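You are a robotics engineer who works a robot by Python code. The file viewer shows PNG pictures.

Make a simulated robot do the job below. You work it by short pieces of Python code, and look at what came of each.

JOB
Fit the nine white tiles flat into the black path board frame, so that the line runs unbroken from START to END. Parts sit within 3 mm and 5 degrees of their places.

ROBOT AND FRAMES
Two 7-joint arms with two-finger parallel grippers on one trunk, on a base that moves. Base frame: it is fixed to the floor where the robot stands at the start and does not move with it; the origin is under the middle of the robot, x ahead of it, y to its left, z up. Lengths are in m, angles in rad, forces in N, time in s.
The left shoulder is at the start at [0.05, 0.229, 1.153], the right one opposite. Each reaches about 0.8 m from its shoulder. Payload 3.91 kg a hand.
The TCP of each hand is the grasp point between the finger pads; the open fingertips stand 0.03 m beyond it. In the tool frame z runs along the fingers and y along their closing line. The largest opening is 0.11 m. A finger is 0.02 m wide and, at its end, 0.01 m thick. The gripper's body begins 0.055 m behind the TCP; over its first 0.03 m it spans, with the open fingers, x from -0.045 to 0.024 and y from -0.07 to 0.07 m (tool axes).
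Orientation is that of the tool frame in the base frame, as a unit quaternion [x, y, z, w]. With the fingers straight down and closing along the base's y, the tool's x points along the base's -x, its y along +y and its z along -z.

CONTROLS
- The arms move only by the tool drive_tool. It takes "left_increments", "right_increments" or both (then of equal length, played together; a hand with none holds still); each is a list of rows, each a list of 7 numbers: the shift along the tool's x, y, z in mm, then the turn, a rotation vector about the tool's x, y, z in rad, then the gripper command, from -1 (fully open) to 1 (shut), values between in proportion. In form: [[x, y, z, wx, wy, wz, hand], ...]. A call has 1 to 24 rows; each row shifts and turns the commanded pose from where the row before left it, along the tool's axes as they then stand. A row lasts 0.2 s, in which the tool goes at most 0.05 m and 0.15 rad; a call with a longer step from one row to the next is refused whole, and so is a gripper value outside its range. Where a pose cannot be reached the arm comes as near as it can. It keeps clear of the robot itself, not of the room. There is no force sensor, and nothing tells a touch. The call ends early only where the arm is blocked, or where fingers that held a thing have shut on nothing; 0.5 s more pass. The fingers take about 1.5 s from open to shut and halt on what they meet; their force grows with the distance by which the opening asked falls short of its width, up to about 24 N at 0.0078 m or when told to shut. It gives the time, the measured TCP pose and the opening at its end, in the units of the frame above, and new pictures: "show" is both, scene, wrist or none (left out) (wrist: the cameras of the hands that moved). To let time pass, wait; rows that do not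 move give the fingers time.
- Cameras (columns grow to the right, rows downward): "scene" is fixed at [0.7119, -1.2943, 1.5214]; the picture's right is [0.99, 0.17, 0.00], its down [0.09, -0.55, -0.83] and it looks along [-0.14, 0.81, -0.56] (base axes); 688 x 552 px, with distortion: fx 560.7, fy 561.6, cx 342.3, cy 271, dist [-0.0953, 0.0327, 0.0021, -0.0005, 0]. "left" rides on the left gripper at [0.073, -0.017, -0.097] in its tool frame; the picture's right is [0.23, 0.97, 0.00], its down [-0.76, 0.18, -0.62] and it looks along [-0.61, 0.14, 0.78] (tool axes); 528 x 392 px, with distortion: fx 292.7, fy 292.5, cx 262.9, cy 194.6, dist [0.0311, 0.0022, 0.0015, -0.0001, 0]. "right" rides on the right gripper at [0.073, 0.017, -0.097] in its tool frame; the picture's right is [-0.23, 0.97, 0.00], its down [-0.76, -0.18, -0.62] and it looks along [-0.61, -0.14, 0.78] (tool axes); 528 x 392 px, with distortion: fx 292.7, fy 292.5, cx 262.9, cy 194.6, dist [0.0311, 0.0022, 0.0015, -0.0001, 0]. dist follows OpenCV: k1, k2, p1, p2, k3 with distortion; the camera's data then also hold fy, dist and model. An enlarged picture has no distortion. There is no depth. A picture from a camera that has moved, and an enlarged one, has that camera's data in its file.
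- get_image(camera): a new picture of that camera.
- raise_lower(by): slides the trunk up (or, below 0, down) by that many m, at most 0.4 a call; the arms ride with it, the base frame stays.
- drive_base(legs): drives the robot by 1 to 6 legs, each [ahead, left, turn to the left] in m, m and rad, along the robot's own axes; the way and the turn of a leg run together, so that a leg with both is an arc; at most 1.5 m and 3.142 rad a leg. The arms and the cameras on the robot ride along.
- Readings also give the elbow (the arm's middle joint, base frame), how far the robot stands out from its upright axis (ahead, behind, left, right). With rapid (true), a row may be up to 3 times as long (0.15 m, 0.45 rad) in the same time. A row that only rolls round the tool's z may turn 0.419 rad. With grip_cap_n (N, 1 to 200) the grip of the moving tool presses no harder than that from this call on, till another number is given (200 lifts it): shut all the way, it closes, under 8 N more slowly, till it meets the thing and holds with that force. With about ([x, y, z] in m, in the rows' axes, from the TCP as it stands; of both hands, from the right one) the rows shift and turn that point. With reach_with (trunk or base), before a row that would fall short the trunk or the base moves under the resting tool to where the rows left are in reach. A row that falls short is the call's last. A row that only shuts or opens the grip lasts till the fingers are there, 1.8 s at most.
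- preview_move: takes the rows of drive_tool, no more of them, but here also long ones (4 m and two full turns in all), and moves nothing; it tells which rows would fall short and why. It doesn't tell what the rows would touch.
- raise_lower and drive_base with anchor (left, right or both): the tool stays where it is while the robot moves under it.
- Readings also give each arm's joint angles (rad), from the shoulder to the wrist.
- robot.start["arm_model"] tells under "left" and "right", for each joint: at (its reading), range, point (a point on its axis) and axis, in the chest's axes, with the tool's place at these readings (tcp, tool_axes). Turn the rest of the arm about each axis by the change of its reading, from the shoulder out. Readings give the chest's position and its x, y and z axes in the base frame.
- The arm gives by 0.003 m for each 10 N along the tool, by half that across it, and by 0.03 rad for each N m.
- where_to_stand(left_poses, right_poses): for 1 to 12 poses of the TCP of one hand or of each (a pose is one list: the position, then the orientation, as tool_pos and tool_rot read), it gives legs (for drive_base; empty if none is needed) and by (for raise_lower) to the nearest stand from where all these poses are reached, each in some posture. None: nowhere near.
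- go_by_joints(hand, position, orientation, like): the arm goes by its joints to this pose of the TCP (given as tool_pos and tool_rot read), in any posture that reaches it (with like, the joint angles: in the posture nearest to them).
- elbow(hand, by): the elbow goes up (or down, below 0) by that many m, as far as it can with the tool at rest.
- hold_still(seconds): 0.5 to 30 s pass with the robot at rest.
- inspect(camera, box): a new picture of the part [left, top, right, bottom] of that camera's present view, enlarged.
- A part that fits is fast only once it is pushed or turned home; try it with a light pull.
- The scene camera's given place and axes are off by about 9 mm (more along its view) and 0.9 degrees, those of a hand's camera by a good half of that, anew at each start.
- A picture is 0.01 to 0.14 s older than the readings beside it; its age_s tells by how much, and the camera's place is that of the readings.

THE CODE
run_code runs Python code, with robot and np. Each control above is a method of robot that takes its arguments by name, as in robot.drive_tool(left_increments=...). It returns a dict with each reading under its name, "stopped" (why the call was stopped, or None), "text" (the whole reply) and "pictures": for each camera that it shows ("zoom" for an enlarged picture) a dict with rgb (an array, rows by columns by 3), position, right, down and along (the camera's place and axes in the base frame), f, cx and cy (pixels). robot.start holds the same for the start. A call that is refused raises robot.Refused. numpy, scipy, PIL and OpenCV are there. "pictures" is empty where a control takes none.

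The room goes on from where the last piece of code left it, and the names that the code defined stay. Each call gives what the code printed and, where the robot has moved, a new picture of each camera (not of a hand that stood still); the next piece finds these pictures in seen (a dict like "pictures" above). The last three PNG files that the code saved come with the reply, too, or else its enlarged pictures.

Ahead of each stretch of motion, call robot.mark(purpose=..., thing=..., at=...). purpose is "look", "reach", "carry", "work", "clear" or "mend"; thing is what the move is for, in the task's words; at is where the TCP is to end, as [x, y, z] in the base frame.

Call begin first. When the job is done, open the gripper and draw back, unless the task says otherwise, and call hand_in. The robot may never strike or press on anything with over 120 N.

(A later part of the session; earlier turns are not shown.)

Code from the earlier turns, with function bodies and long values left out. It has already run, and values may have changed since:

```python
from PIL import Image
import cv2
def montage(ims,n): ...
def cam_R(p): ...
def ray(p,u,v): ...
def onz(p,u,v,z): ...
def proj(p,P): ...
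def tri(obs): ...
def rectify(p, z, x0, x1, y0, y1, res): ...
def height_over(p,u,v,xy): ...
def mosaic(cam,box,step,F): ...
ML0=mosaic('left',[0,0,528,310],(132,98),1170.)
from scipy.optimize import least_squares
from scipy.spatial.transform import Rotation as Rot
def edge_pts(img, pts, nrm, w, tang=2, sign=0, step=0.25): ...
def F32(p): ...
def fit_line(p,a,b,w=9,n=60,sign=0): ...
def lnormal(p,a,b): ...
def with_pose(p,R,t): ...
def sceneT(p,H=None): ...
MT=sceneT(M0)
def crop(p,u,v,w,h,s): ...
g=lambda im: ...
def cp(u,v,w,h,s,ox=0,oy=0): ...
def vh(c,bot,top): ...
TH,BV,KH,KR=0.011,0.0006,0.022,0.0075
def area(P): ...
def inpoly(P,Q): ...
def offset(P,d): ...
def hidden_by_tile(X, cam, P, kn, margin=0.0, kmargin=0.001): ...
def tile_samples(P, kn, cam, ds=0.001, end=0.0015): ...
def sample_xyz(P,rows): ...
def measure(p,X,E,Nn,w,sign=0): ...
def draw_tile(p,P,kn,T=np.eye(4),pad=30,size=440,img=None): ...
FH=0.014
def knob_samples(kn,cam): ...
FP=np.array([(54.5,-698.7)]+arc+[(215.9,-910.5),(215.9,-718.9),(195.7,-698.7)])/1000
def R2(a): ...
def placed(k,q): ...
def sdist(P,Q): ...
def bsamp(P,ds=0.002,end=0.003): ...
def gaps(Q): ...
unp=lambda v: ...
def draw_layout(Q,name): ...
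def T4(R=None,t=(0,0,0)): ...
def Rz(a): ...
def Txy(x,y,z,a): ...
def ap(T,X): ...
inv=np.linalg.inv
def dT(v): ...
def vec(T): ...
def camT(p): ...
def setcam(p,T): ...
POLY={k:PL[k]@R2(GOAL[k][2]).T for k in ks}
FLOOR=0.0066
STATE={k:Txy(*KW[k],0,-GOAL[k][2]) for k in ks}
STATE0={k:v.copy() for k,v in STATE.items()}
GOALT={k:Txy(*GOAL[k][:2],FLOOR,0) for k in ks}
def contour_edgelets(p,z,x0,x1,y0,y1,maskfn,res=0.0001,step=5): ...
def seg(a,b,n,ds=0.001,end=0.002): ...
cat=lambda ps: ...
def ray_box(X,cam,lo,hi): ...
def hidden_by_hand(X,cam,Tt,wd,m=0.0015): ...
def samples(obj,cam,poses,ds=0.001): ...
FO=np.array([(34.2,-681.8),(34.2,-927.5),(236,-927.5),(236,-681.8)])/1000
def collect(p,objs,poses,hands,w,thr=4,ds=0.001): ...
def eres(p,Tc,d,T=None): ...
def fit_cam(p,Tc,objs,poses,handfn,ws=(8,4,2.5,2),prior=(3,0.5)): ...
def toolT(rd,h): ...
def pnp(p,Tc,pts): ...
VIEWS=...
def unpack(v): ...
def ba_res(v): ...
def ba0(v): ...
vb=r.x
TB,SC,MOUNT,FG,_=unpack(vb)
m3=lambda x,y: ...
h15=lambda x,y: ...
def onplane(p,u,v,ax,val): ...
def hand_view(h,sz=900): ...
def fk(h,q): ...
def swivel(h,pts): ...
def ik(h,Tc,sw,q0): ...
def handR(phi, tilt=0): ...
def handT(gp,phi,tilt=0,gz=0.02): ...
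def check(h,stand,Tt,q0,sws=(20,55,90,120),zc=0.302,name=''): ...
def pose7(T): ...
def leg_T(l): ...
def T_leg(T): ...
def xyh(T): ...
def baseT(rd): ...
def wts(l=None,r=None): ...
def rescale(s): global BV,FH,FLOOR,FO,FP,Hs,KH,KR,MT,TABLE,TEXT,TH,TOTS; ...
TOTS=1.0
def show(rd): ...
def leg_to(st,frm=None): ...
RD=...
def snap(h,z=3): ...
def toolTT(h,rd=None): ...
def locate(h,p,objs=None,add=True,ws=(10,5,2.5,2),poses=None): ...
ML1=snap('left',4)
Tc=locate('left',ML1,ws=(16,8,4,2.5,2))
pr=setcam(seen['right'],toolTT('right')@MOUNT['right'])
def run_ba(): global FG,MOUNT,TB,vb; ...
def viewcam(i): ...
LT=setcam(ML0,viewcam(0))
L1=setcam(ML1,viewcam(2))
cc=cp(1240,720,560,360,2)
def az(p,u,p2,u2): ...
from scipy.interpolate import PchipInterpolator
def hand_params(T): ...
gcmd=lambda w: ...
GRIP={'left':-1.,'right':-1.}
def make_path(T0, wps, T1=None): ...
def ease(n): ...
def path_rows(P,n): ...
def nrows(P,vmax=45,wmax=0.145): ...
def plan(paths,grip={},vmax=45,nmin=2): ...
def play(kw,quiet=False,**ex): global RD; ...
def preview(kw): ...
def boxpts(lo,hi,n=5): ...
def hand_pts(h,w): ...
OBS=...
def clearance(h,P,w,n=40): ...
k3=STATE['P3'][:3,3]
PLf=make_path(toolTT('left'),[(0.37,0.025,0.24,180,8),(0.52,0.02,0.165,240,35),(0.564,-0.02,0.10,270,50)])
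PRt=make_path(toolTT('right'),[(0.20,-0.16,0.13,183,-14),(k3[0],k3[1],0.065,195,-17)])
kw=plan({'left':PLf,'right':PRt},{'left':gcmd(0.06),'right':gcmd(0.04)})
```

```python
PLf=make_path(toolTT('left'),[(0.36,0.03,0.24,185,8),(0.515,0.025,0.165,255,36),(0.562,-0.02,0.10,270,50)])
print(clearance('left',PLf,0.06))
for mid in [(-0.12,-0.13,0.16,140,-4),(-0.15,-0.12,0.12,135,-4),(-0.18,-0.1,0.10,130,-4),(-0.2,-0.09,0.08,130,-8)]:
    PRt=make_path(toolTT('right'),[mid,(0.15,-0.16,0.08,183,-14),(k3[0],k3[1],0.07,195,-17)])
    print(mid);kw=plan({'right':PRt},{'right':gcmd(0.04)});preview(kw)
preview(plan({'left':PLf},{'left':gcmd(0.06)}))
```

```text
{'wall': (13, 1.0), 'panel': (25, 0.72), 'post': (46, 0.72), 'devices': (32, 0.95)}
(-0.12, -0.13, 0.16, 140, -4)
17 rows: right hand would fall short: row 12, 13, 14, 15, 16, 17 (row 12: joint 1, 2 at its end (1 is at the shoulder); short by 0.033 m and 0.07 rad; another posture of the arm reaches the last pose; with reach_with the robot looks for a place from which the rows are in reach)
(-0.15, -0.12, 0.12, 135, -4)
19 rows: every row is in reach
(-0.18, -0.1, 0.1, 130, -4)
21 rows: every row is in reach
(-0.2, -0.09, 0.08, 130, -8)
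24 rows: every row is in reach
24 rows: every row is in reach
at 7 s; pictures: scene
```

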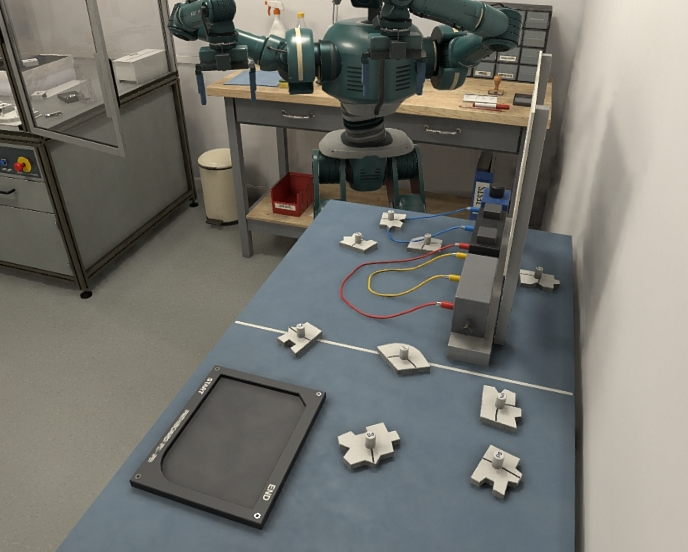

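```python
PLf=make_path(toolTT('left'),[(0.36,0.03,0.24,185,8),(0.51,0.025,0.165,255,36),(0.556,-0.015,0.10,270,50)])
PRt=make_path(toolTT('right'),[(-0.17,-0.11,0.105,132,-4),(0.15,-0.16,0.085,180,-14),(k3[0],k3[1],0.065,192,-17)])
kw=plan({'left':PLf,'right':PRt},{'left':gcmd(0.06),'right':gcmd(0.04)})
def mark(purpose,thing,T): robot.mark(purpose=purpose,thing=thing,at=[round(float(x),4) for x in (TB@T)[:3,3]])
if preview(kw):
    mark('reach','white tiles P3 and P4',PRt(1.));play(kw)
```

```text
24 rows: every row is in reach
t 12.4 stopped None base [  0.012   0.344 -64.482] chest [0.011 0.346 0.302] out [0.638, 0.295, 0.586, 0.295]
  left gp [ 0.557  -0.0149  0.1013] z [-0.002 -0.764 -0.645] w 0.0598 q [1.623, 1.316, -1.843, 1.796, -1.663, 0.485, 0.079] elbow [0.547 0.438 0.3  ] sw 99
  right gp [ 0.2947 -0.1647  0.063 ] z [ 0.279  0.061 -0.958] w 0.0401 q [1.236, 0.017, -1.009, 0.958, 1.121, -1.546, -0.546] elbow [-0.036 -0.063  0.213] sw 54
at 12 s; pictures: scene, right, left
```

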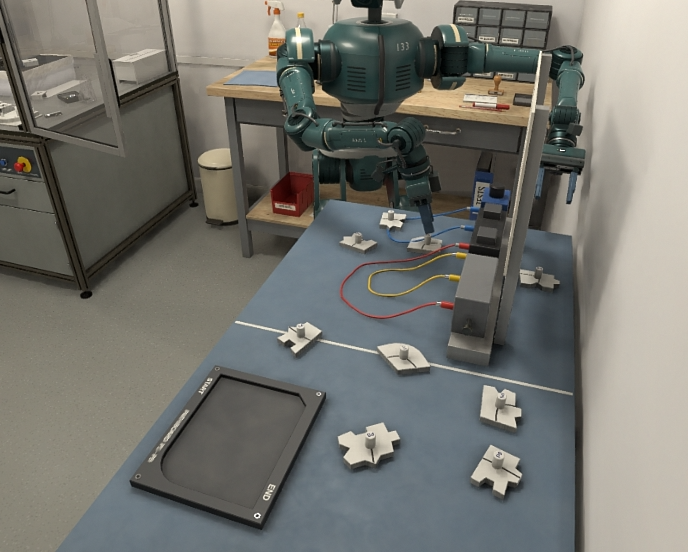

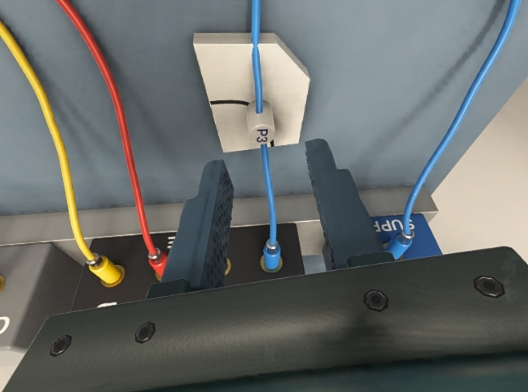

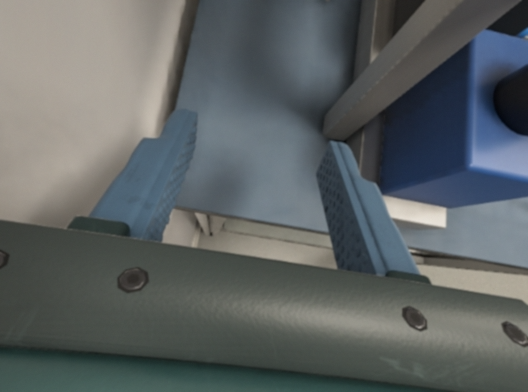

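```python
MR2=snap('right',3);Tc=locate('right',MR2,objs=['P3'],ws=(16,8,4,2.5,2))
ML2=snap('left',3);L2=setcam(ML2,toolTT('left')@MOUNT['left'])
def draw_boxes(p,names):
    im=p['rgb'].copy();import itertools
    for k in names:
        V=np.array(list(itertools.product(*zip(*OBS[k]))))
        for i in range(8):
            for j in (1,2,4):
                if not i&j:
                    X=np.linspace(V[i],V[i|j],200);X=X[(X-p['position'])@p['along']>0.02]
                    if len(X)>1: cv2.polylines(im,[np.clip(proj(p,X),-1e4,1e4).astype(np.int32)],False,(255,0,0),1)
    return im
Image.fromarray(draw_boxes(L2,['post','table','plinth','panel'])).save('c2.png')
Image.fromarray(draw_tile(setcam(MR2,Tc),POLY['P3'],np.zeros(2),STATE['P3'],size=800)).save('c1.png')
z=robot.inspect(camera='scene',box=[480,30,640,230])['pictures']['zoom'];Image.fromarray(cv2.resize(draw_boxes(sceneT(z),['post']),None,fx=1.6,fy=1.6)).save('c3.png')
```

```text
locate right res 0.20 {'P3': (328, 342)} vs reading [ 0.44  0.08 -0.56] [ 0.19  0.07 -0.14]
at 12 s; pictures: c2.png, c1.png, c3.png
```

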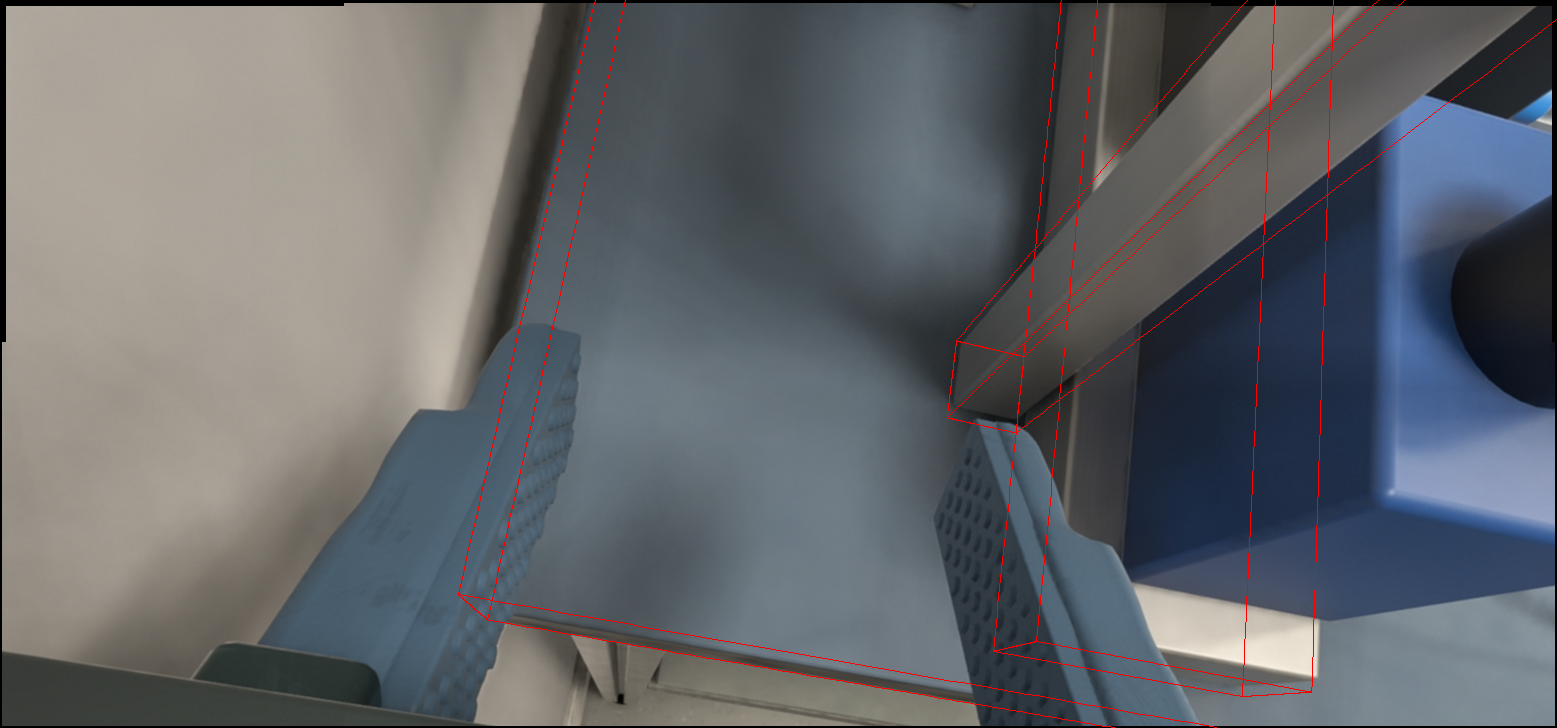

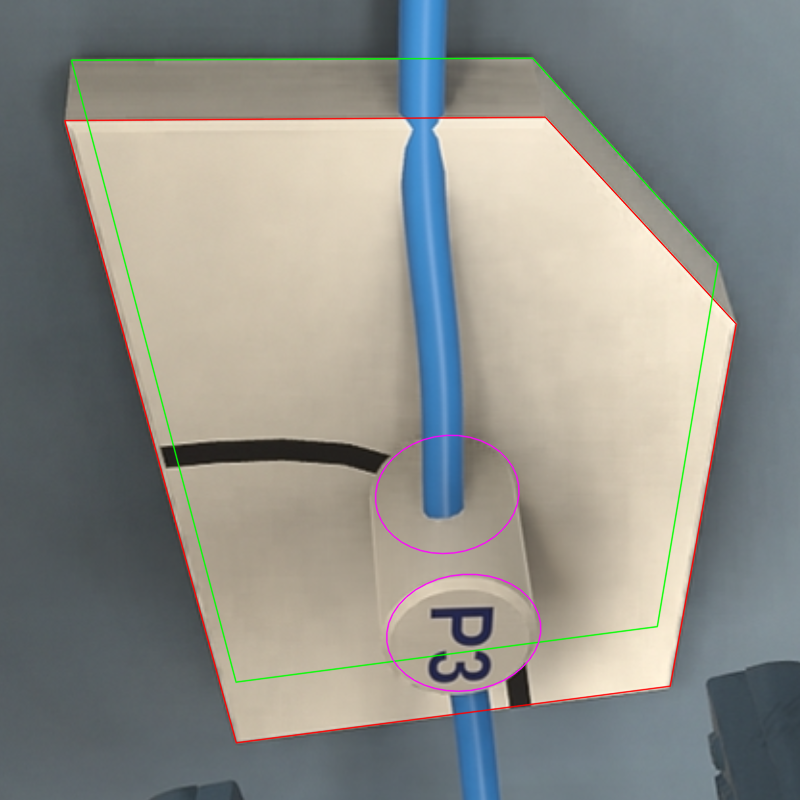

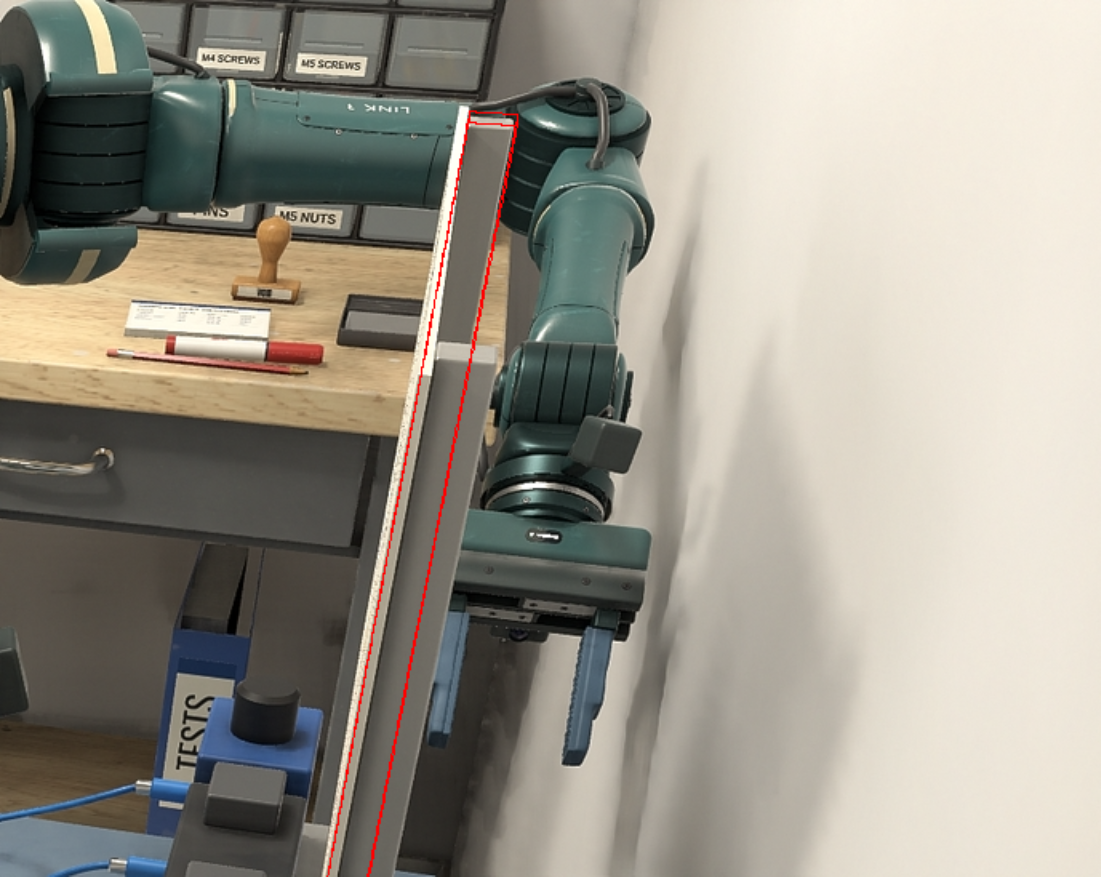

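```python
def straight(T0,T1):
    w=Rot.from_matrix(T0[:3,:3].T@T1[:3,:3]).as_rotvec()
    return lambda u:T4(T0[:3,:3]@Rot.from_rotvec(w*u).as_matrix(),T0[:3,3]*(1-u)+T1[:3,3]*u)
def shifted(T,d): T=T.copy();T[:3,3]+=d;return T
def grip_row(h,c): return {h+'_increments':[[0,0,0,0,0,0,c]]}
def join(*kws):
    return {k:sum([kw[k] for kw in kws],[]) for k in kws[0]}
Tn=Tc@inv(MOUNT['right']);Tg=handT((k3[0],k3[1],0.026),192,-17)
mark('reach','white tile P3',Tg)
if play(join(plan({'right':straight(Tn,Tg)},nmin=4),grip_row('right',1.)),grip_cap_n=12):
    MR3=snap('right',3);Tc3=locate('right',MR3,objs=['P3'],add=False)
    mark('carry','white tile P3',shifted(Tg,(0,0,0.02)))
    play(plan({'right':straight(Tg,shifted(Tg,(0,0,0.02)))},nmin=3))
    robot.inspect(camera='scene',box=[370,195,484,286])
```

```text
t 15.5 stopped None base [  0.012   0.344 -64.482] chest [0.011 0.346 0.302] out [0.638, 0.295, 0.586, 0.295]
  left gp [ 0.5567 -0.0148  0.1018] z [-0.005 -0.763 -0.646] w 0.0598 q [1.623, 1.316, -1.841, 1.796, -1.663, 0.487, 0.079] elbow [0.547 0.438 0.3  ] sw 99
  right gp [ 0.2925 -0.1661  0.0271] z [ 0.295  0.058 -0.954] w 0.0136 q [1.173, 0.026, -1.021, 0.946, 1.093, -1.47, -0.576] elbow [-0.039 -0.055  0.193] sw 53
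locate right res 0.14 {'P3': (237, 247)} vs reading [ 1.56  0.68 -1.15] [ 0.13 -0.25 -0.1 ]
t 16.4 stopped None base [  0.012   0.344 -64.482] chest [0.011 0.346 0.302] out [0.637, 0.295, 0.586, 0.296]
  left gp [ 0.5568 -0.0149  0.1017] z [-0.004 -0.763 -0.647] w 0.0598 q [1.623, 1.316, -1.841, 1.796, -1.663, 0.487, 0.079] elbow [0.547 0.438 0.3  ] sw 99
  right gp [ 0.2927 -0.1645  0.0453] z [ 0.295  0.056 -0.954] w 0.0136 q [1.196, 0.031, -1.007, 0.976, 1.1, -1.508, -0.553] elbow [-0.041 -0.06   0.201] sw 53
at 16 s; pictures: scene, right, 185_zoom.png, 186_zoom.png, 188_zoom.png
```

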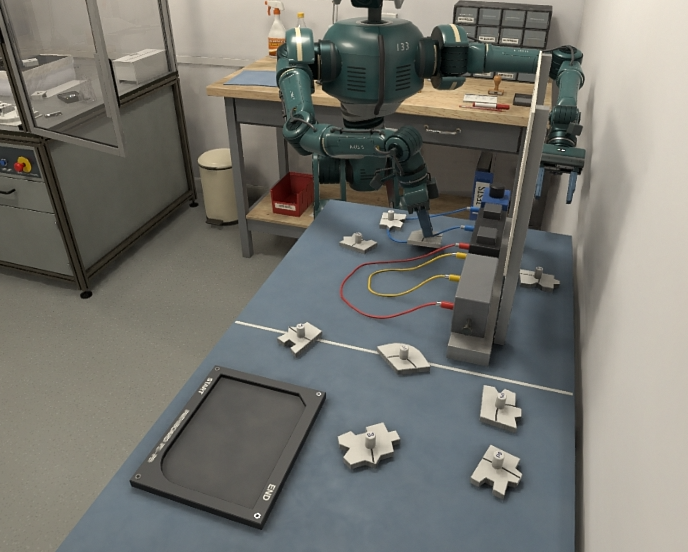

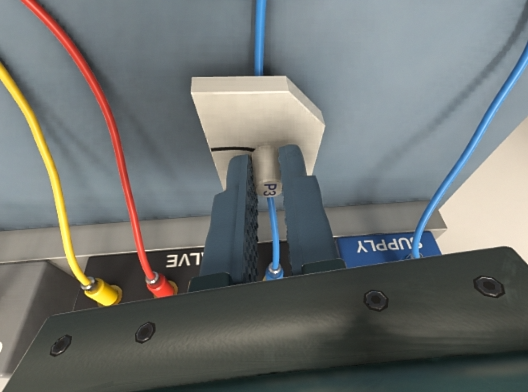

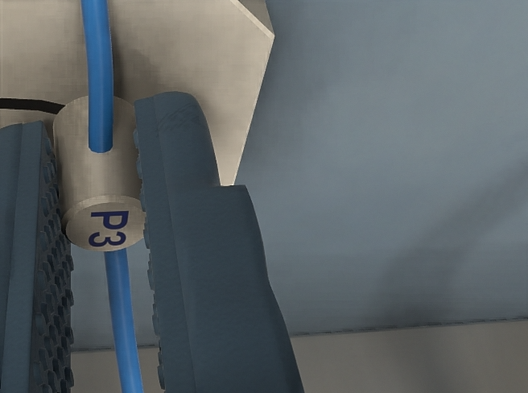

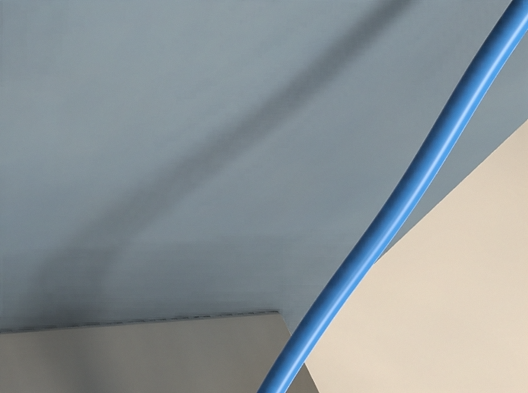

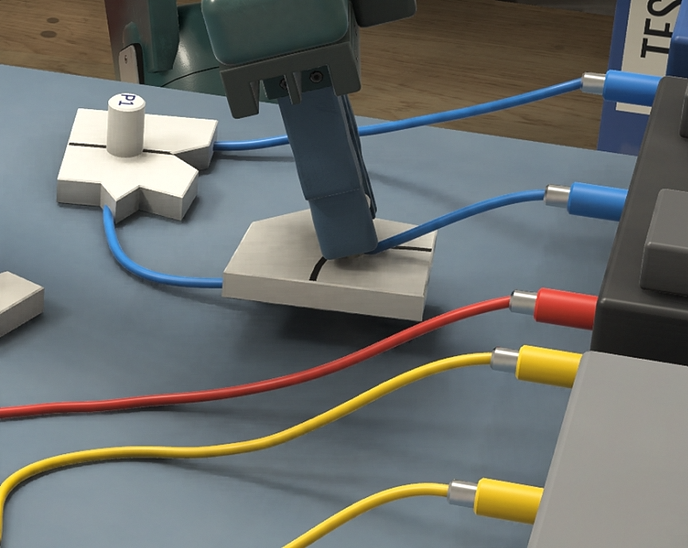

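```python
def fit_held(h,p,k,Tct,ws=(6,3,2,2),others=None,Tc=None):
    # Tct: tile pose in the camera frame
    Tc=toolTT(h)@MOUNT[h] if Tc is None else Tc;gw=RD[h+'_grip_width'];T0=Tct.copy()
    for w in ws:
        poses={k:Tc@Tct};d=collect(setcam(p,Tc),[k],poses,[(Tc@inv(MOUNT[h]),gw)],w,ds=0.0006)[k]
        r=least_squares(lambda v:np.r_[eres(p,np.eye(4),d,Tct@dT(v)),0.1*vec(inv(T0)@Tct@dT(v))],np.zeros(6),loss='cauchy',f_scale=max(0.4,w/4));Tct=Tct@dT(r.x)
    print('held',k,'res %.2f'%np.median(abs(r.fun)),len(d['q']),d['tot'],'change',vec(inv(T0)@Tct).round(2),'tilt',np.degrees((Tc@Tct)[:2,2]).round(2))
    return Tct,d
MR4=snap('right',3);HELD={}
HELD['right'],_=fit_held('right',MR4,'P3',inv(Tc3)@STATE['P3']);STATE.pop('P3')
def robot_wp(x,y,z,phi,tilt):
    B=inv(TB)@baseT(RD);p=ap(B,np.array([x,y,0]));return (p[0],p[1],z,phi+xyh(B)[2],tilt)
PRt=make_path(toolTT('right'),[(0.28,-0.155,0.10,185,-17),robot_wp(0.37,-0.06,0.125,165,-17)])
PLf=make_path(toolTT('left'),[(0.563,-0.065,0.09,270,50),(0.563,-0.195,0.055,270,50)])
print(clearance('left',PLf,0.074),clearance('right',PRt,0.015))
kw=plan({'left':PLf,'right':PRt},{'left':gcmd(0.074)})
if preview(kw):
    mark('reach','white tile P4',PLf(1.));play(kw)
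    ML3=snap('left',3);Tc=locate('left',ML3,objs=['P4'],ws=(16,8,4,2.5,2))
    Image.fromarray(draw_boxes(setcam(ML3,Tc),['post','table'])).save('c2.png')
    z=robot.inspect(camera='scene',box=[470,130,640,310])['pictures']['zoom'];Image.fromarray(cv2.resize(draw_boxes(sceneT(z),['post']),None,fx=1.6,fy=1.6)).save('c3.png')
```

```text
held P3 res 0.11 377 382 change [-0.01  0.05 -0.04  0.12 -0.04 -0.01] tilt [0.36 0.18]
{'wall': (12, 0.28), 'panel': (29, 0.97), 'post': (10, 1.0), 'devices': (29, 0.05), 'plinth': (42, 1.0), 'table': (41, 1.0)} {'plugs': (56, 0.0), 'table': (33, 0.0)}
17 rows: every row is in reach
t 20.3 stopped None base [  0.012   0.344 -64.482] chest [0.011 0.346 0.302] out [0.758, 0.295, 0.473, 0.398]
  left gp [ 0.5631 -0.1925  0.0546] z [ 0.002 -0.766 -0.643] w 0.0739 q [1.445, 0.686, -1.745, 1.019, -1.326, 0.44, -0.251] elbow [0.51  0.255 0.268] sw 100
  right gp [ 0.118  -0.0165  0.1277] z [ 0.051 -0.284 -0.958] w 0.0136 q [1.464, 0.424, -1.381, 2.154, 1.29, -1.859, 1.915] elbow [-0.15  -0.107  0.276] sw 81
locate left res 0.20 {'P4': (310, 321)} vs reading [-0.67 -1.39  0.02] [-0.3  -0.46  0.15]
at 20 s; pictures: scene, right, left, c2.png, c3.png
```

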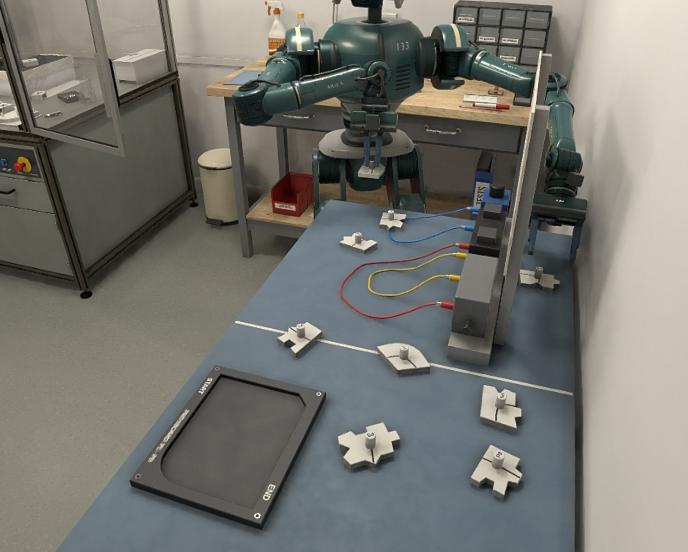

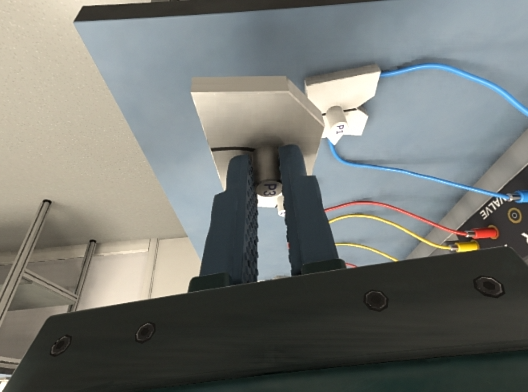

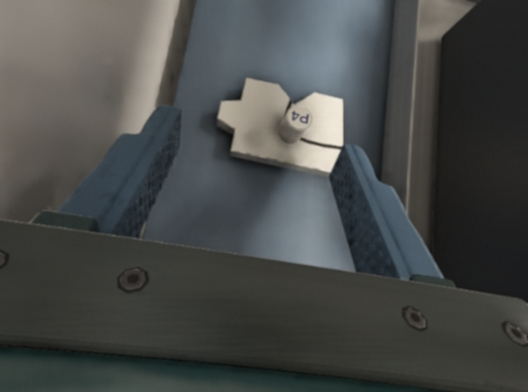

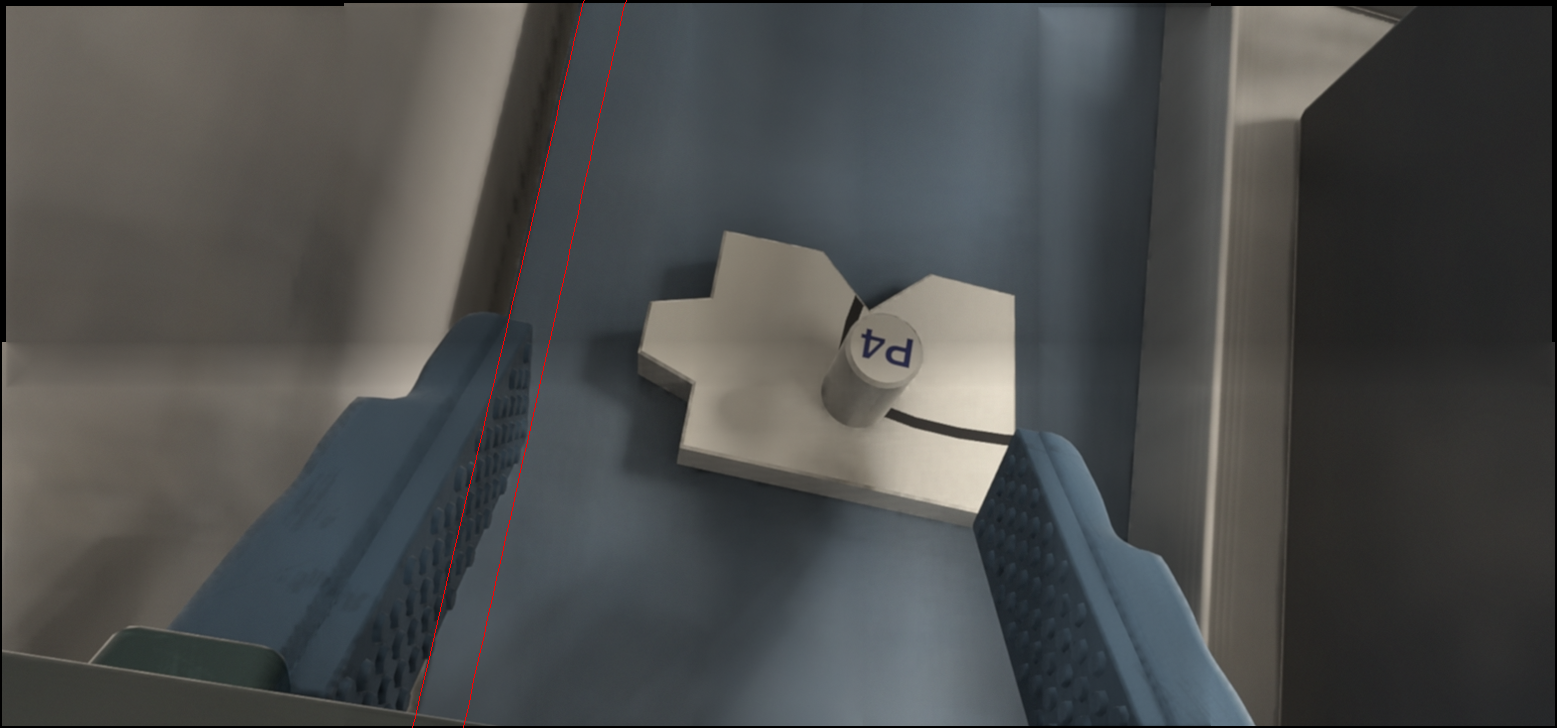

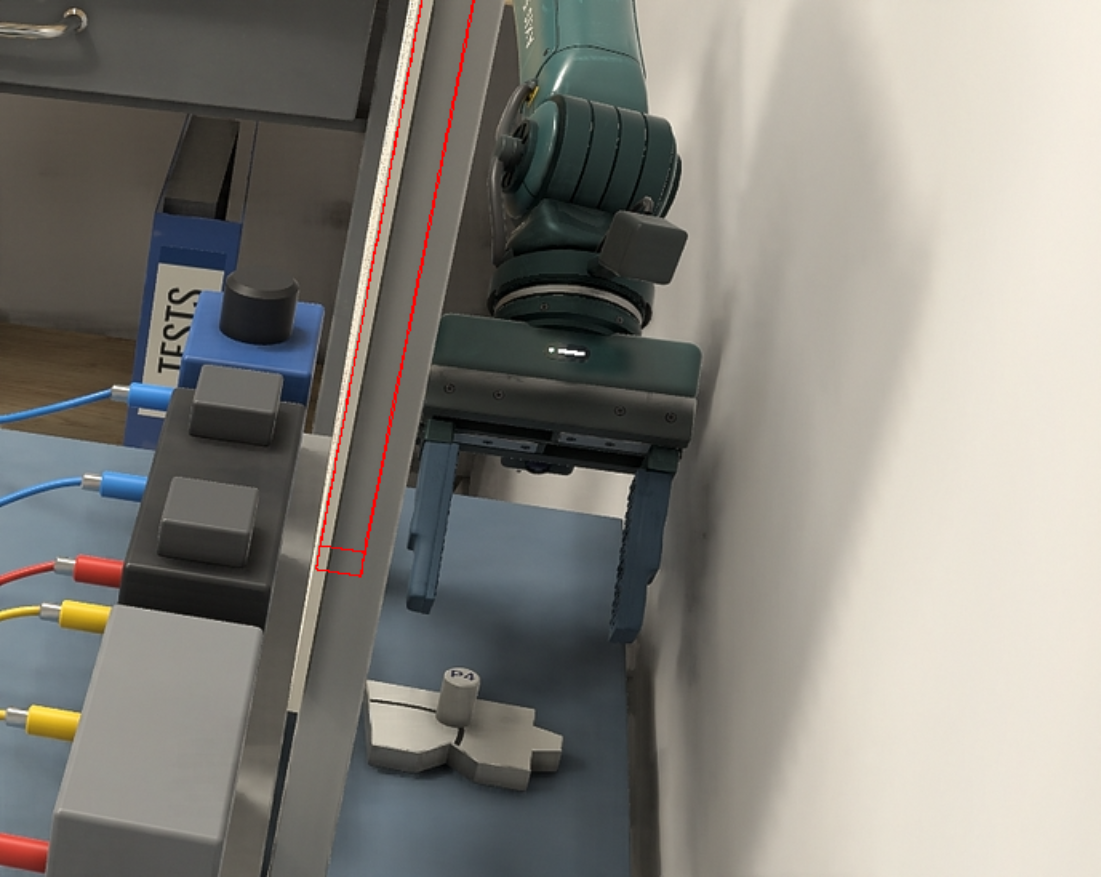

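```python
GPv=np.array([0,0,0.02])
def est_tool(h,Tc):
    Tv=Tc@inv(MOUNT[h]);Tr=toolTT(h);return shifted(Tr,ap(Tv,GPv)-ap(Tr,GPv))
k4=STATE['P4'][:3,3];Tn=est_tool('left',Tc);print(hand_params(Tn))
PLf=make_path(Tn,[(0.561,-0.217,0.04,270,50),(0.556,k4[1],0.0275,270,50)]);print(clearance('left',PLf,0.074))
kw=plan({'left':PLf},{'left':gcmd(0.056)},nmin=5)
if preview(kw):
    mark('reach','white tile P4',PLf(1.));play(join(kw,grip_row('left',1.)),grip_cap_n=12)
    ML4=snap('left',3);Tc4=toolTT('left')@MOUNT['left']
    Image.fromarray(draw_tile(setcam(ML4,Tc4),POLY['P4'],np.zeros(2),shifted(STATE['P4'],(0.013,0,0)),size=800)).save('c1.png')
```

```text
[  0.5626  -0.1939   0.0546 269.9419  50.0211]
{'wall': (12, 0.0), 'panel': (28, 0.0), 'post': (9, 0.38), 'devices': (24, 1.0), 'plinth': (26, 1.0), 'table': (13, 1.0)}
5 rows: every row is in reach
t 23.8 stopped None base [  0.012   0.344 -64.482] chest [0.011 0.346 0.302] out [0.773, 0.295, 0.422, 0.398]
  left gp [ 0.5558 -0.2291  0.0258] z [ 0.    -0.766 -0.643] w 0.0141 q [1.351, 0.515, -1.646, 0.756, -1.232, 0.466, -0.433] elbow [0.479 0.21  0.24 ] sw 96
  right gp [ 0.1189 -0.0175  0.128 ] z [ 0.051 -0.284 -0.958] w 0.0136 q [1.466, 0.424, -1.377, 2.155, 1.293, -1.859, 1.915] elbow [-0.15  -0.107  0.276] sw 81
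at 24 s; pictures: scene, left, c1.png
```

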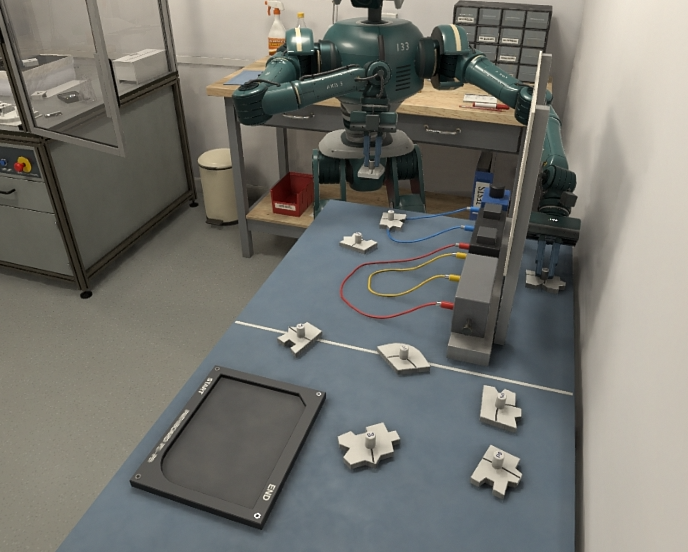

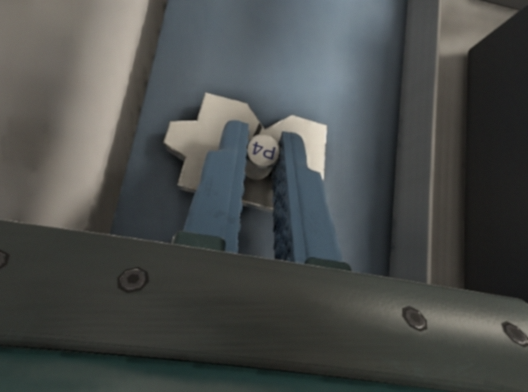

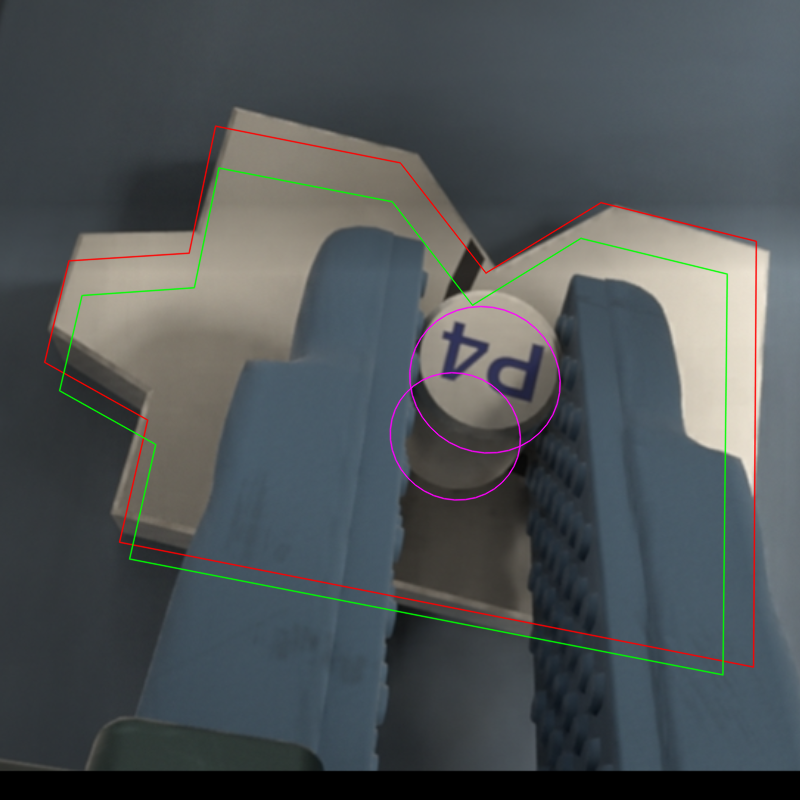

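```python
def coarse_held(h,p,k,Tct,yaws=(-6,-3,0,3,6)):
    best=None;Tc=toolTT(h)@MOUNT[h];gw=RD[h+'_grip_width']
    for a in yaws:
        T=Tct@dT([0,0,0,0,0,a])
        for w in (16,10,5):
            d=collect(setcam(p,Tc),[k],{k:Tc@T},[(toolTT(h),gw)],w)[k]
            r=least_squares(lambda v:eres(p,np.eye(4),d,T@dT([v[0],v[1],0,0,0,v[2]])),np.zeros(3),loss='cauchy',f_scale=w/4);T=T@dT([r.x[0],r.x[1],0,0,0,r.x[2]])
        sc=(abs(r.fun)<2).sum()
        if best is None or sc>best[0]: best=(sc,T)
    return best[1]
HELD['left'],_=fit_held('left',ML4,'P4',coarse_held('left',ML4,'P4',inv(Tc4)@shifted(STATE['P4'],(0.013,0,0))));STATE.pop('P4')
print(vec(Tc4@HELD['left']))
w=robot_wp(0.44,0.14,0.135,-75+360,50)
PLf=make_path(toolTT('left'),[(0.561,-0.218,0.046,270,50),(0.563,-0.19,0.065,270,50),(0.563,-0.06,0.105,270,50),(0.555,0.005,0.13,270,50),(0.48,0.04,0.145,257,50),w])
print(clearance('left',PLf,0.015,n=80))
def tile_clear(h,k,P,n=80):
    X=np.vstack([np.c_[POLY[k],np.full(len(POLY[k]),z)] for z in(0,TH)]);X=ap(MOUNT[h]@HELD[h],X);out={}
    for o,(lo,hi) in OBS.items():
        ds=[np.linalg.norm(np.maximum(0,np.maximum(np.array(lo)-Y,Y-np.array(hi))),axis=1).min() for Y in (ap(P(u),X) for u in np.linspace(0,1,n))]
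        if min(ds)<0.06: out[o]=(round(min(ds)*1000),round(int(np.argmin(ds))/(n-1),2))
    return out
print(tile_clear('left','P4',PLf))
kw=plan({'left':PLf},vmax=30)
if preview(kw) and min(v[0] for k,v in {**clearance('left',PLf,0.015,n=80),**{'t'+a:b for a,b in tile_clear('left','P4',PLf).items()}}.items() if 'table' not in k)>=7:
    mark('carry','white tile P4',PLf(1.));play(kw)
```

```text
held P4 res 0.19 278 284 change [ 0.25  0.03  0.67  0.45 -0.35 -0.17] tilt [ 0.42 -0.39]
[ 556.0872 -228.7187    0.6698    0.6271    0.0563   85.0632]
{'wall': (12, 0.34), 'panel': (28, 0.06), 'post': (9, 0.06), 'devices': (24, 0.0), 'plinth': (38, 0.0), 'table': (12, 0.0)}
{'wall': (22, 0.11), 'panel': (58, 0.7), 'post': (30, 0.28), 'devices': (16, 0.84), 'plinth': (43, 0.0), 'plugs': (37, 1.0), 'table': (0, 0.0)}
24 rows: every row is in reach
t 29.0 stopped None base [  0.012   0.344 -64.482] chest [0.011 0.346 0.303] out [0.485, 0.295, 0.572, 0.398]
  left gp [0.3278 0.0085 0.1361] z [-0.584 -0.499 -0.64 ] w 0.014 q [1.649, 1.169, -1.773, 2.025, -1.045, 0.695, -0.744] elbow [0.549 0.393 0.312] sw 96
  right gp [ 0.1189 -0.0175  0.128 ] z [ 0.051 -0.284 -0.958] w 0.0136 q [1.461, 0.424, -1.375, 2.155, 1.29, -1.862, 1.915] elbow [-0.15  -0.107  0.276] sw 81
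at 29 s; pictures: scene, left
```

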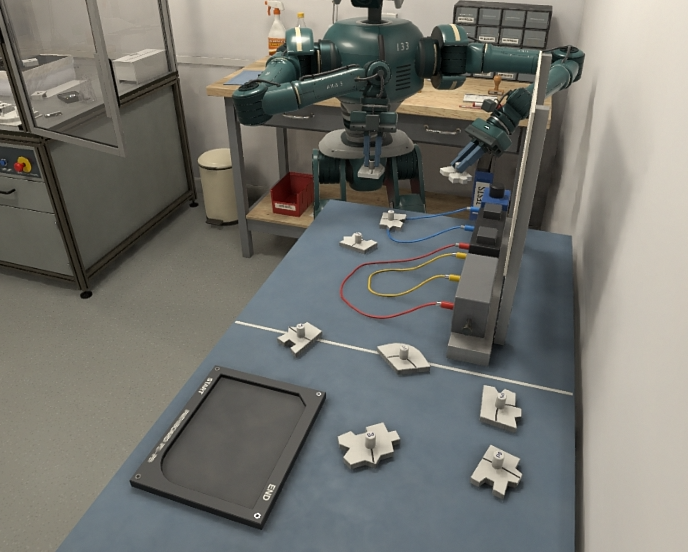

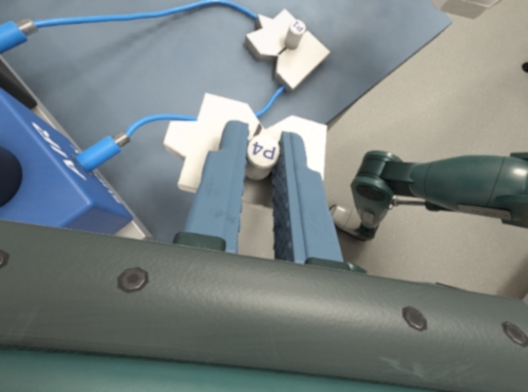

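```python
pl=setcam(seen['left'],toolTT('left')@MOUNT['left']);Bi=inv(inv(TB)@baseT(RD))
print('toe',ap(Bi,onz(pl,330,212,-0.82)),'knee',ap(Bi,onz(pl,353,178,-0.38)))
S1=(-0.175,-0.63,-20)
robot.mark(purpose='carry',thing='white tiles P3 and P4 to the path board frame',at=ap(TB,GOALT['P3'][:3,3]+[0,0,0.145]).round(4).tolist())
RD={**RD,**robot.drive_base(legs=[leg_to((-0.38,0.0,-20))])};show(RD)
if RD['stopped'] is None:
    RD={**RD,**robot.drive_base(legs=[leg_to(S1)])};show(RD)
```

```text
toe [ 0.0836 -0.1267  0.0309] knee [ 0.2063 -0.1013  0.4709]
t 34.2 stopped None base [ -0.381   0.001 -20.594] chest [-0.385  0.002  0.303] out [0.484, 0.295, 0.573, 0.398]
  left gp [ 0.0776 -0.0244  0.1359] z [-0.077 -0.765 -0.639] w 0.0141 q [1.649, 1.171, -1.775, 2.026, -1.047, 0.693, -0.742] elbow [-0.03   0.409  0.31 ] sw 96
  right gp [-0.0579 -0.1858  0.1273] z [ 0.234 -0.172 -0.957] w 0.0136 q [1.461, 0.424, -1.375, 2.155, 1.29, -1.862, 1.915] elbow [-0.188 -0.436  0.272] sw 81
t 39.1 stopped None base [ -0.175  -0.628 -19.39 ] chest [-0.174 -0.624  0.303] out [0.484, 0.295, 0.572, 0.398]
  left gp [ 0.2881 -0.6391  0.1353] z [-0.058 -0.767 -0.639] w 0.0141 q [1.649, 1.169, -1.775, 2.026, -1.047, 0.693, -0.742] elbow [ 0.173 -0.21   0.311] sw 96
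  right gp [ 0.1578 -0.8058  0.1272] z [ 0.237 -0.165 -0.957] w 0.0136 q [1.461, 0.424, -1.375, 2.155, 1.29, -1.861, 1.913] elbow [ 0.034 -1.055  0.277] sw 81
at 39 s; pictures: scene, right, left
```

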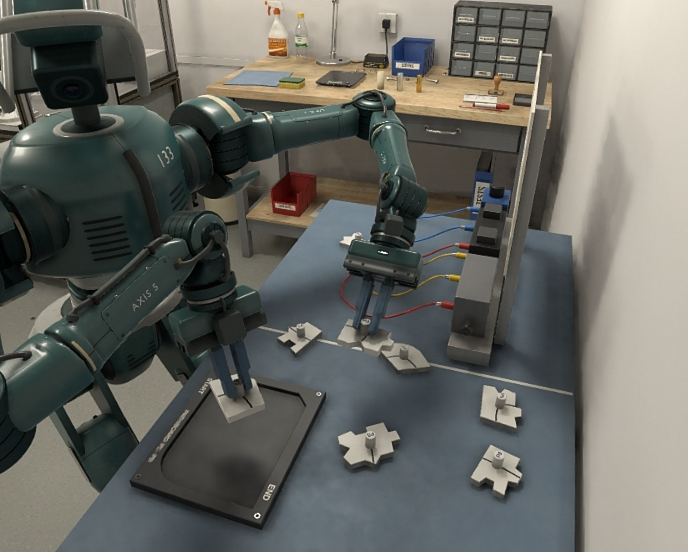

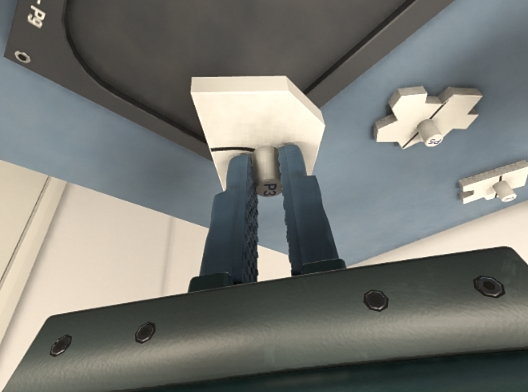

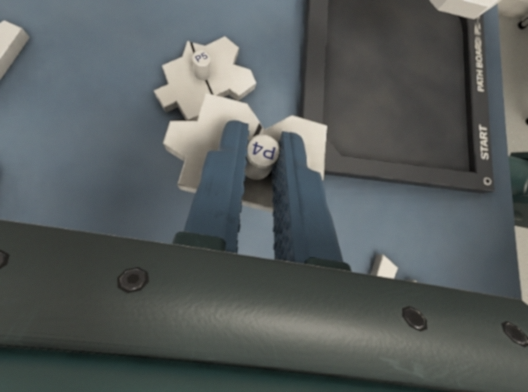

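```python
FB=0.001
def frame_xyz(rows,FO_,FP_,FH_,FB_,FL_):
    X=np.zeros((len(rows),3));E=X.copy();Nn=X.copy()
    for pid,P in((0,FO_),(1,FP_[::-1])):
        m=(rows[:,4]//10==pid+1)
        if not m.any(): continue
        r_=rows[m].copy();kd=(r_[:,4]%10).astype(int)
        r_[:,2]=np.where(kd==0,FB_,0);r_[:,3]=np.array([FH_,FH_-FB_,FL_ if pid else 0,FH_-FB_])[kd]
        X[m],E[m],n=sample_xyz(P,r_);Nn[m]=n*np.where((kd==3)|((kd==0)&(pid==1)),1,-1)[:,None]
    return X,E,Nn
FINE=[False]
def frame_samples(cam):
    rows=[]
    for pid,P in((0,FO),(1,FP[::-1])):
        for i in range(len(P)):
            a,b=P[i],P[(i+1)%len(P)];L=np.linalg.norm(b-a);e=(b-a)/L;n=np.array([e[1],-e[0]]);sl=(cam[:2]-a)@n/(cam[2]-FH)
            if L<0.02: continue
            if pid==0: kd=[0] if sl<-1 else [1] if sl<-0.01 else [2] if sl>0.03 else []
            else: kd=([0,3,2] if sl>0.15 else [0] if sl>-0.4 else []) if FINE[0] else []
            for t in np.arange(0.003,L-0.003,0.002)/L:
                for k_ in kd: rows.append((i,t,0,0,10*(pid+1)+k_))
    rows=np.array(rows);X,E,Nn=frame_xyz(rows,FO,FP,FH,FB,FLOOR)
    t=(FH-X[:,2])/(cam[2]-X[:,2]);ok=(rows[:,4]!=22)|inpoly(FP,(X+t[:,None]*(cam-X))[:,:2])
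    return X[ok],E[ok],Nn[ok],rows[ok]
TILE={'left':'P4','right':'P3'}
def all_poses():
    P=dict(STATE)
    for h,k in TILE.items():
        if k: P[k]=toolTT(h)@MOUNT[h]@HELD[h]
    return P
other=lambda h:'left' if h=='right' else 'right'
def locate2(h,p,add=True,ws=(12,6,3,2,2),objs=None,verbose=True):
    Tc=T0=toolTT(h)@MOUNT[h];gw=RD[h+'_grip_width'];objs=list(STATE)+['table','text','frame'] if objs is None else objs
    for w in ws:
        FINE[0]=w<=2;poses=all_poses()
        if TILE[h]: poses[TILE[h]]=Tc@HELD[h]
        D=collect(setcam(p,Tc),objs,poses,[(Tc@inv(MOUNT[h]),gw),(toolTT(other(h)),RD[other(h)+'_grip_width'])],w)
        f=lambda v:np.concatenate([eres(p,Tc@dT(v),d,poses.get(o)) for o,d in D.items()]+[vec(inv(T0)@Tc@dT(v))/np.repeat((2,0.2),3)*0.5])
        r=least_squares(f,np.zeros(6),loss='cauchy',f_scale=max(0.4,w/4));Tc=Tc@dT(r.x)
    Tt=Tc@inv(MOUNT[h]);Tr=toolTT(h)
    if verbose: print('locate',h,{o:(len(d['q']),int(d['tot']),round(float(np.median(abs(eres(p,Tc,d,poses.get(o))))),2)) for o,d in D.items()},'vs reading',((ap(Tt,GPv)-ap(Tr,GPv))*1000).round(2),vec(T4(Tt[:3,:3]@Tr[:3,:3].T))[3:].round(2))
    if add: VIEWS.append(dict(h=h,p={k:p[k] for k in('f','cx','cy')},D=D,poses=dict(STATE),Tt=toolT(RD,h)))
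    return Tc,D
ML5=snap('left',4);MR5=snap('right',4)
HELD['left'],_=fit_held('left',ML5,'P4',HELD['left']);HELD['right'],_=fit_held('right',MR5,'P3',HELD['right'])
TcL5,DL5=locate2('left',ML5,ws=(16,8,4,2,2));TcR5,DR5=locate2('right',MR5,ws=(16,8,4,2,2))
FINE[0]=True;DS0=collect(MT,['frame','text'],STATE0,[],2)
def frame_report(p,Tc,d):
    e=eres(p,Tc,d);out={}
    for kd,i in sorted(set(map(tuple,d['rows'][:,[4,0]].astype(int).tolist()))):
        m=(d['rows'][:,4]==kd)&(d['rows'][:,0]==i);out[(kd,i)]=(int(m.sum()),round(float(np.median(e[m])),2))
    print(out)
frame_report(MT,camT(MT),DS0['frame']);frame_report(ML5,TcL5,DL5['frame']);frame_report(MR5,TcR5,DR5['frame'])
def draw_pts(p,Tc,D,poses,name,s=0.66):
    im=g(p['rgb']).copy()
    for o,d in D.items():
        e=abs(eres(p,Tc,d,poses.get(o)))
        for q,e_ in zip(d['q'],e): cv2.circle(im,(int(round(q[0])),int(round(q[1]))),2,(0,255,0) if e_<0.5 else (255,160,0) if e_<1 else (255,0,0),-1)
    Image.fromarray(cv2.resize(im,None,fx=s,fy=s,interpolation=cv2.INTER_AREA)).save(name)
draw_pts(ML5,TcL5,DL5,STATE,'c1.png');draw_pts(MR5,TcR5,DR5,STATE,'c2.png')
```

```text
held P4 res 0.16 233 284 change [ 0.07 -0.02  0.02 -0.02  0.   -0.12] tilt [ 0.69 -0.12]
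held P3 res 0.11 376 381 change [-0.03  0.02  0.05 -0.01  0.08 -0.02] tilt [ 0.9  -0.59]
locate left {'P5': (273, 276, 0.32), 'P9': (86, 87, 0.39), 'table': (15, 62, 0.35), 'text': (633, 633, 0.16), 'frame': (425, 616, 0.74)} vs reading [-1.92  0.52 -0.46] [ 0.05 -0.1   0.13]
locate right {'P5': (380, 380, 0.47), 'P9': (303, 305, 0.39), 'text': (66, 66, 0.23), 'frame': (223, 413, 0.27)} vs reading [-0.46  1.03 -0.44] [-0.42 -0.17 -0.11]
{(11, 0): (119, -0.22), (11, 3): (97, 0.37), (12, 1): (97, 0.99), (12, 2): (119, 0.56), (20, 0): (12, 0.05), (20, 1): (92, 0.38), (20, 9): (80, 0.6), (20, 10): (67, 0.24), (22, 0): (11, 0.81), (22, 9): (80, 0.87), (22, 10): (67, 1.41), (23, 0): (12, -0.01), (23, 9): (80, 0.53), (23, 10): (67, 0.15)}
{(10, 0): (100, -0.74), (12, 2): (3, 2.05), (12, 3): (35, 1.72), (20, 1): (20, -1.9), (20, 9): (80, 0.33), (20, 10): (27, 1.65), (22, 9): (80, 1.62), (23, 9): (80, 0.18)}
{(11, 0): (21, -0.14), (11, 1): (83, 0.02), (11, 2): (27, 0.6), (20, 2): (15, -0.19), (22, 2): (37, 1.92), (23, 2): (40, -0.25)}
at 39 s; pictures: c1.png, c2.png
```

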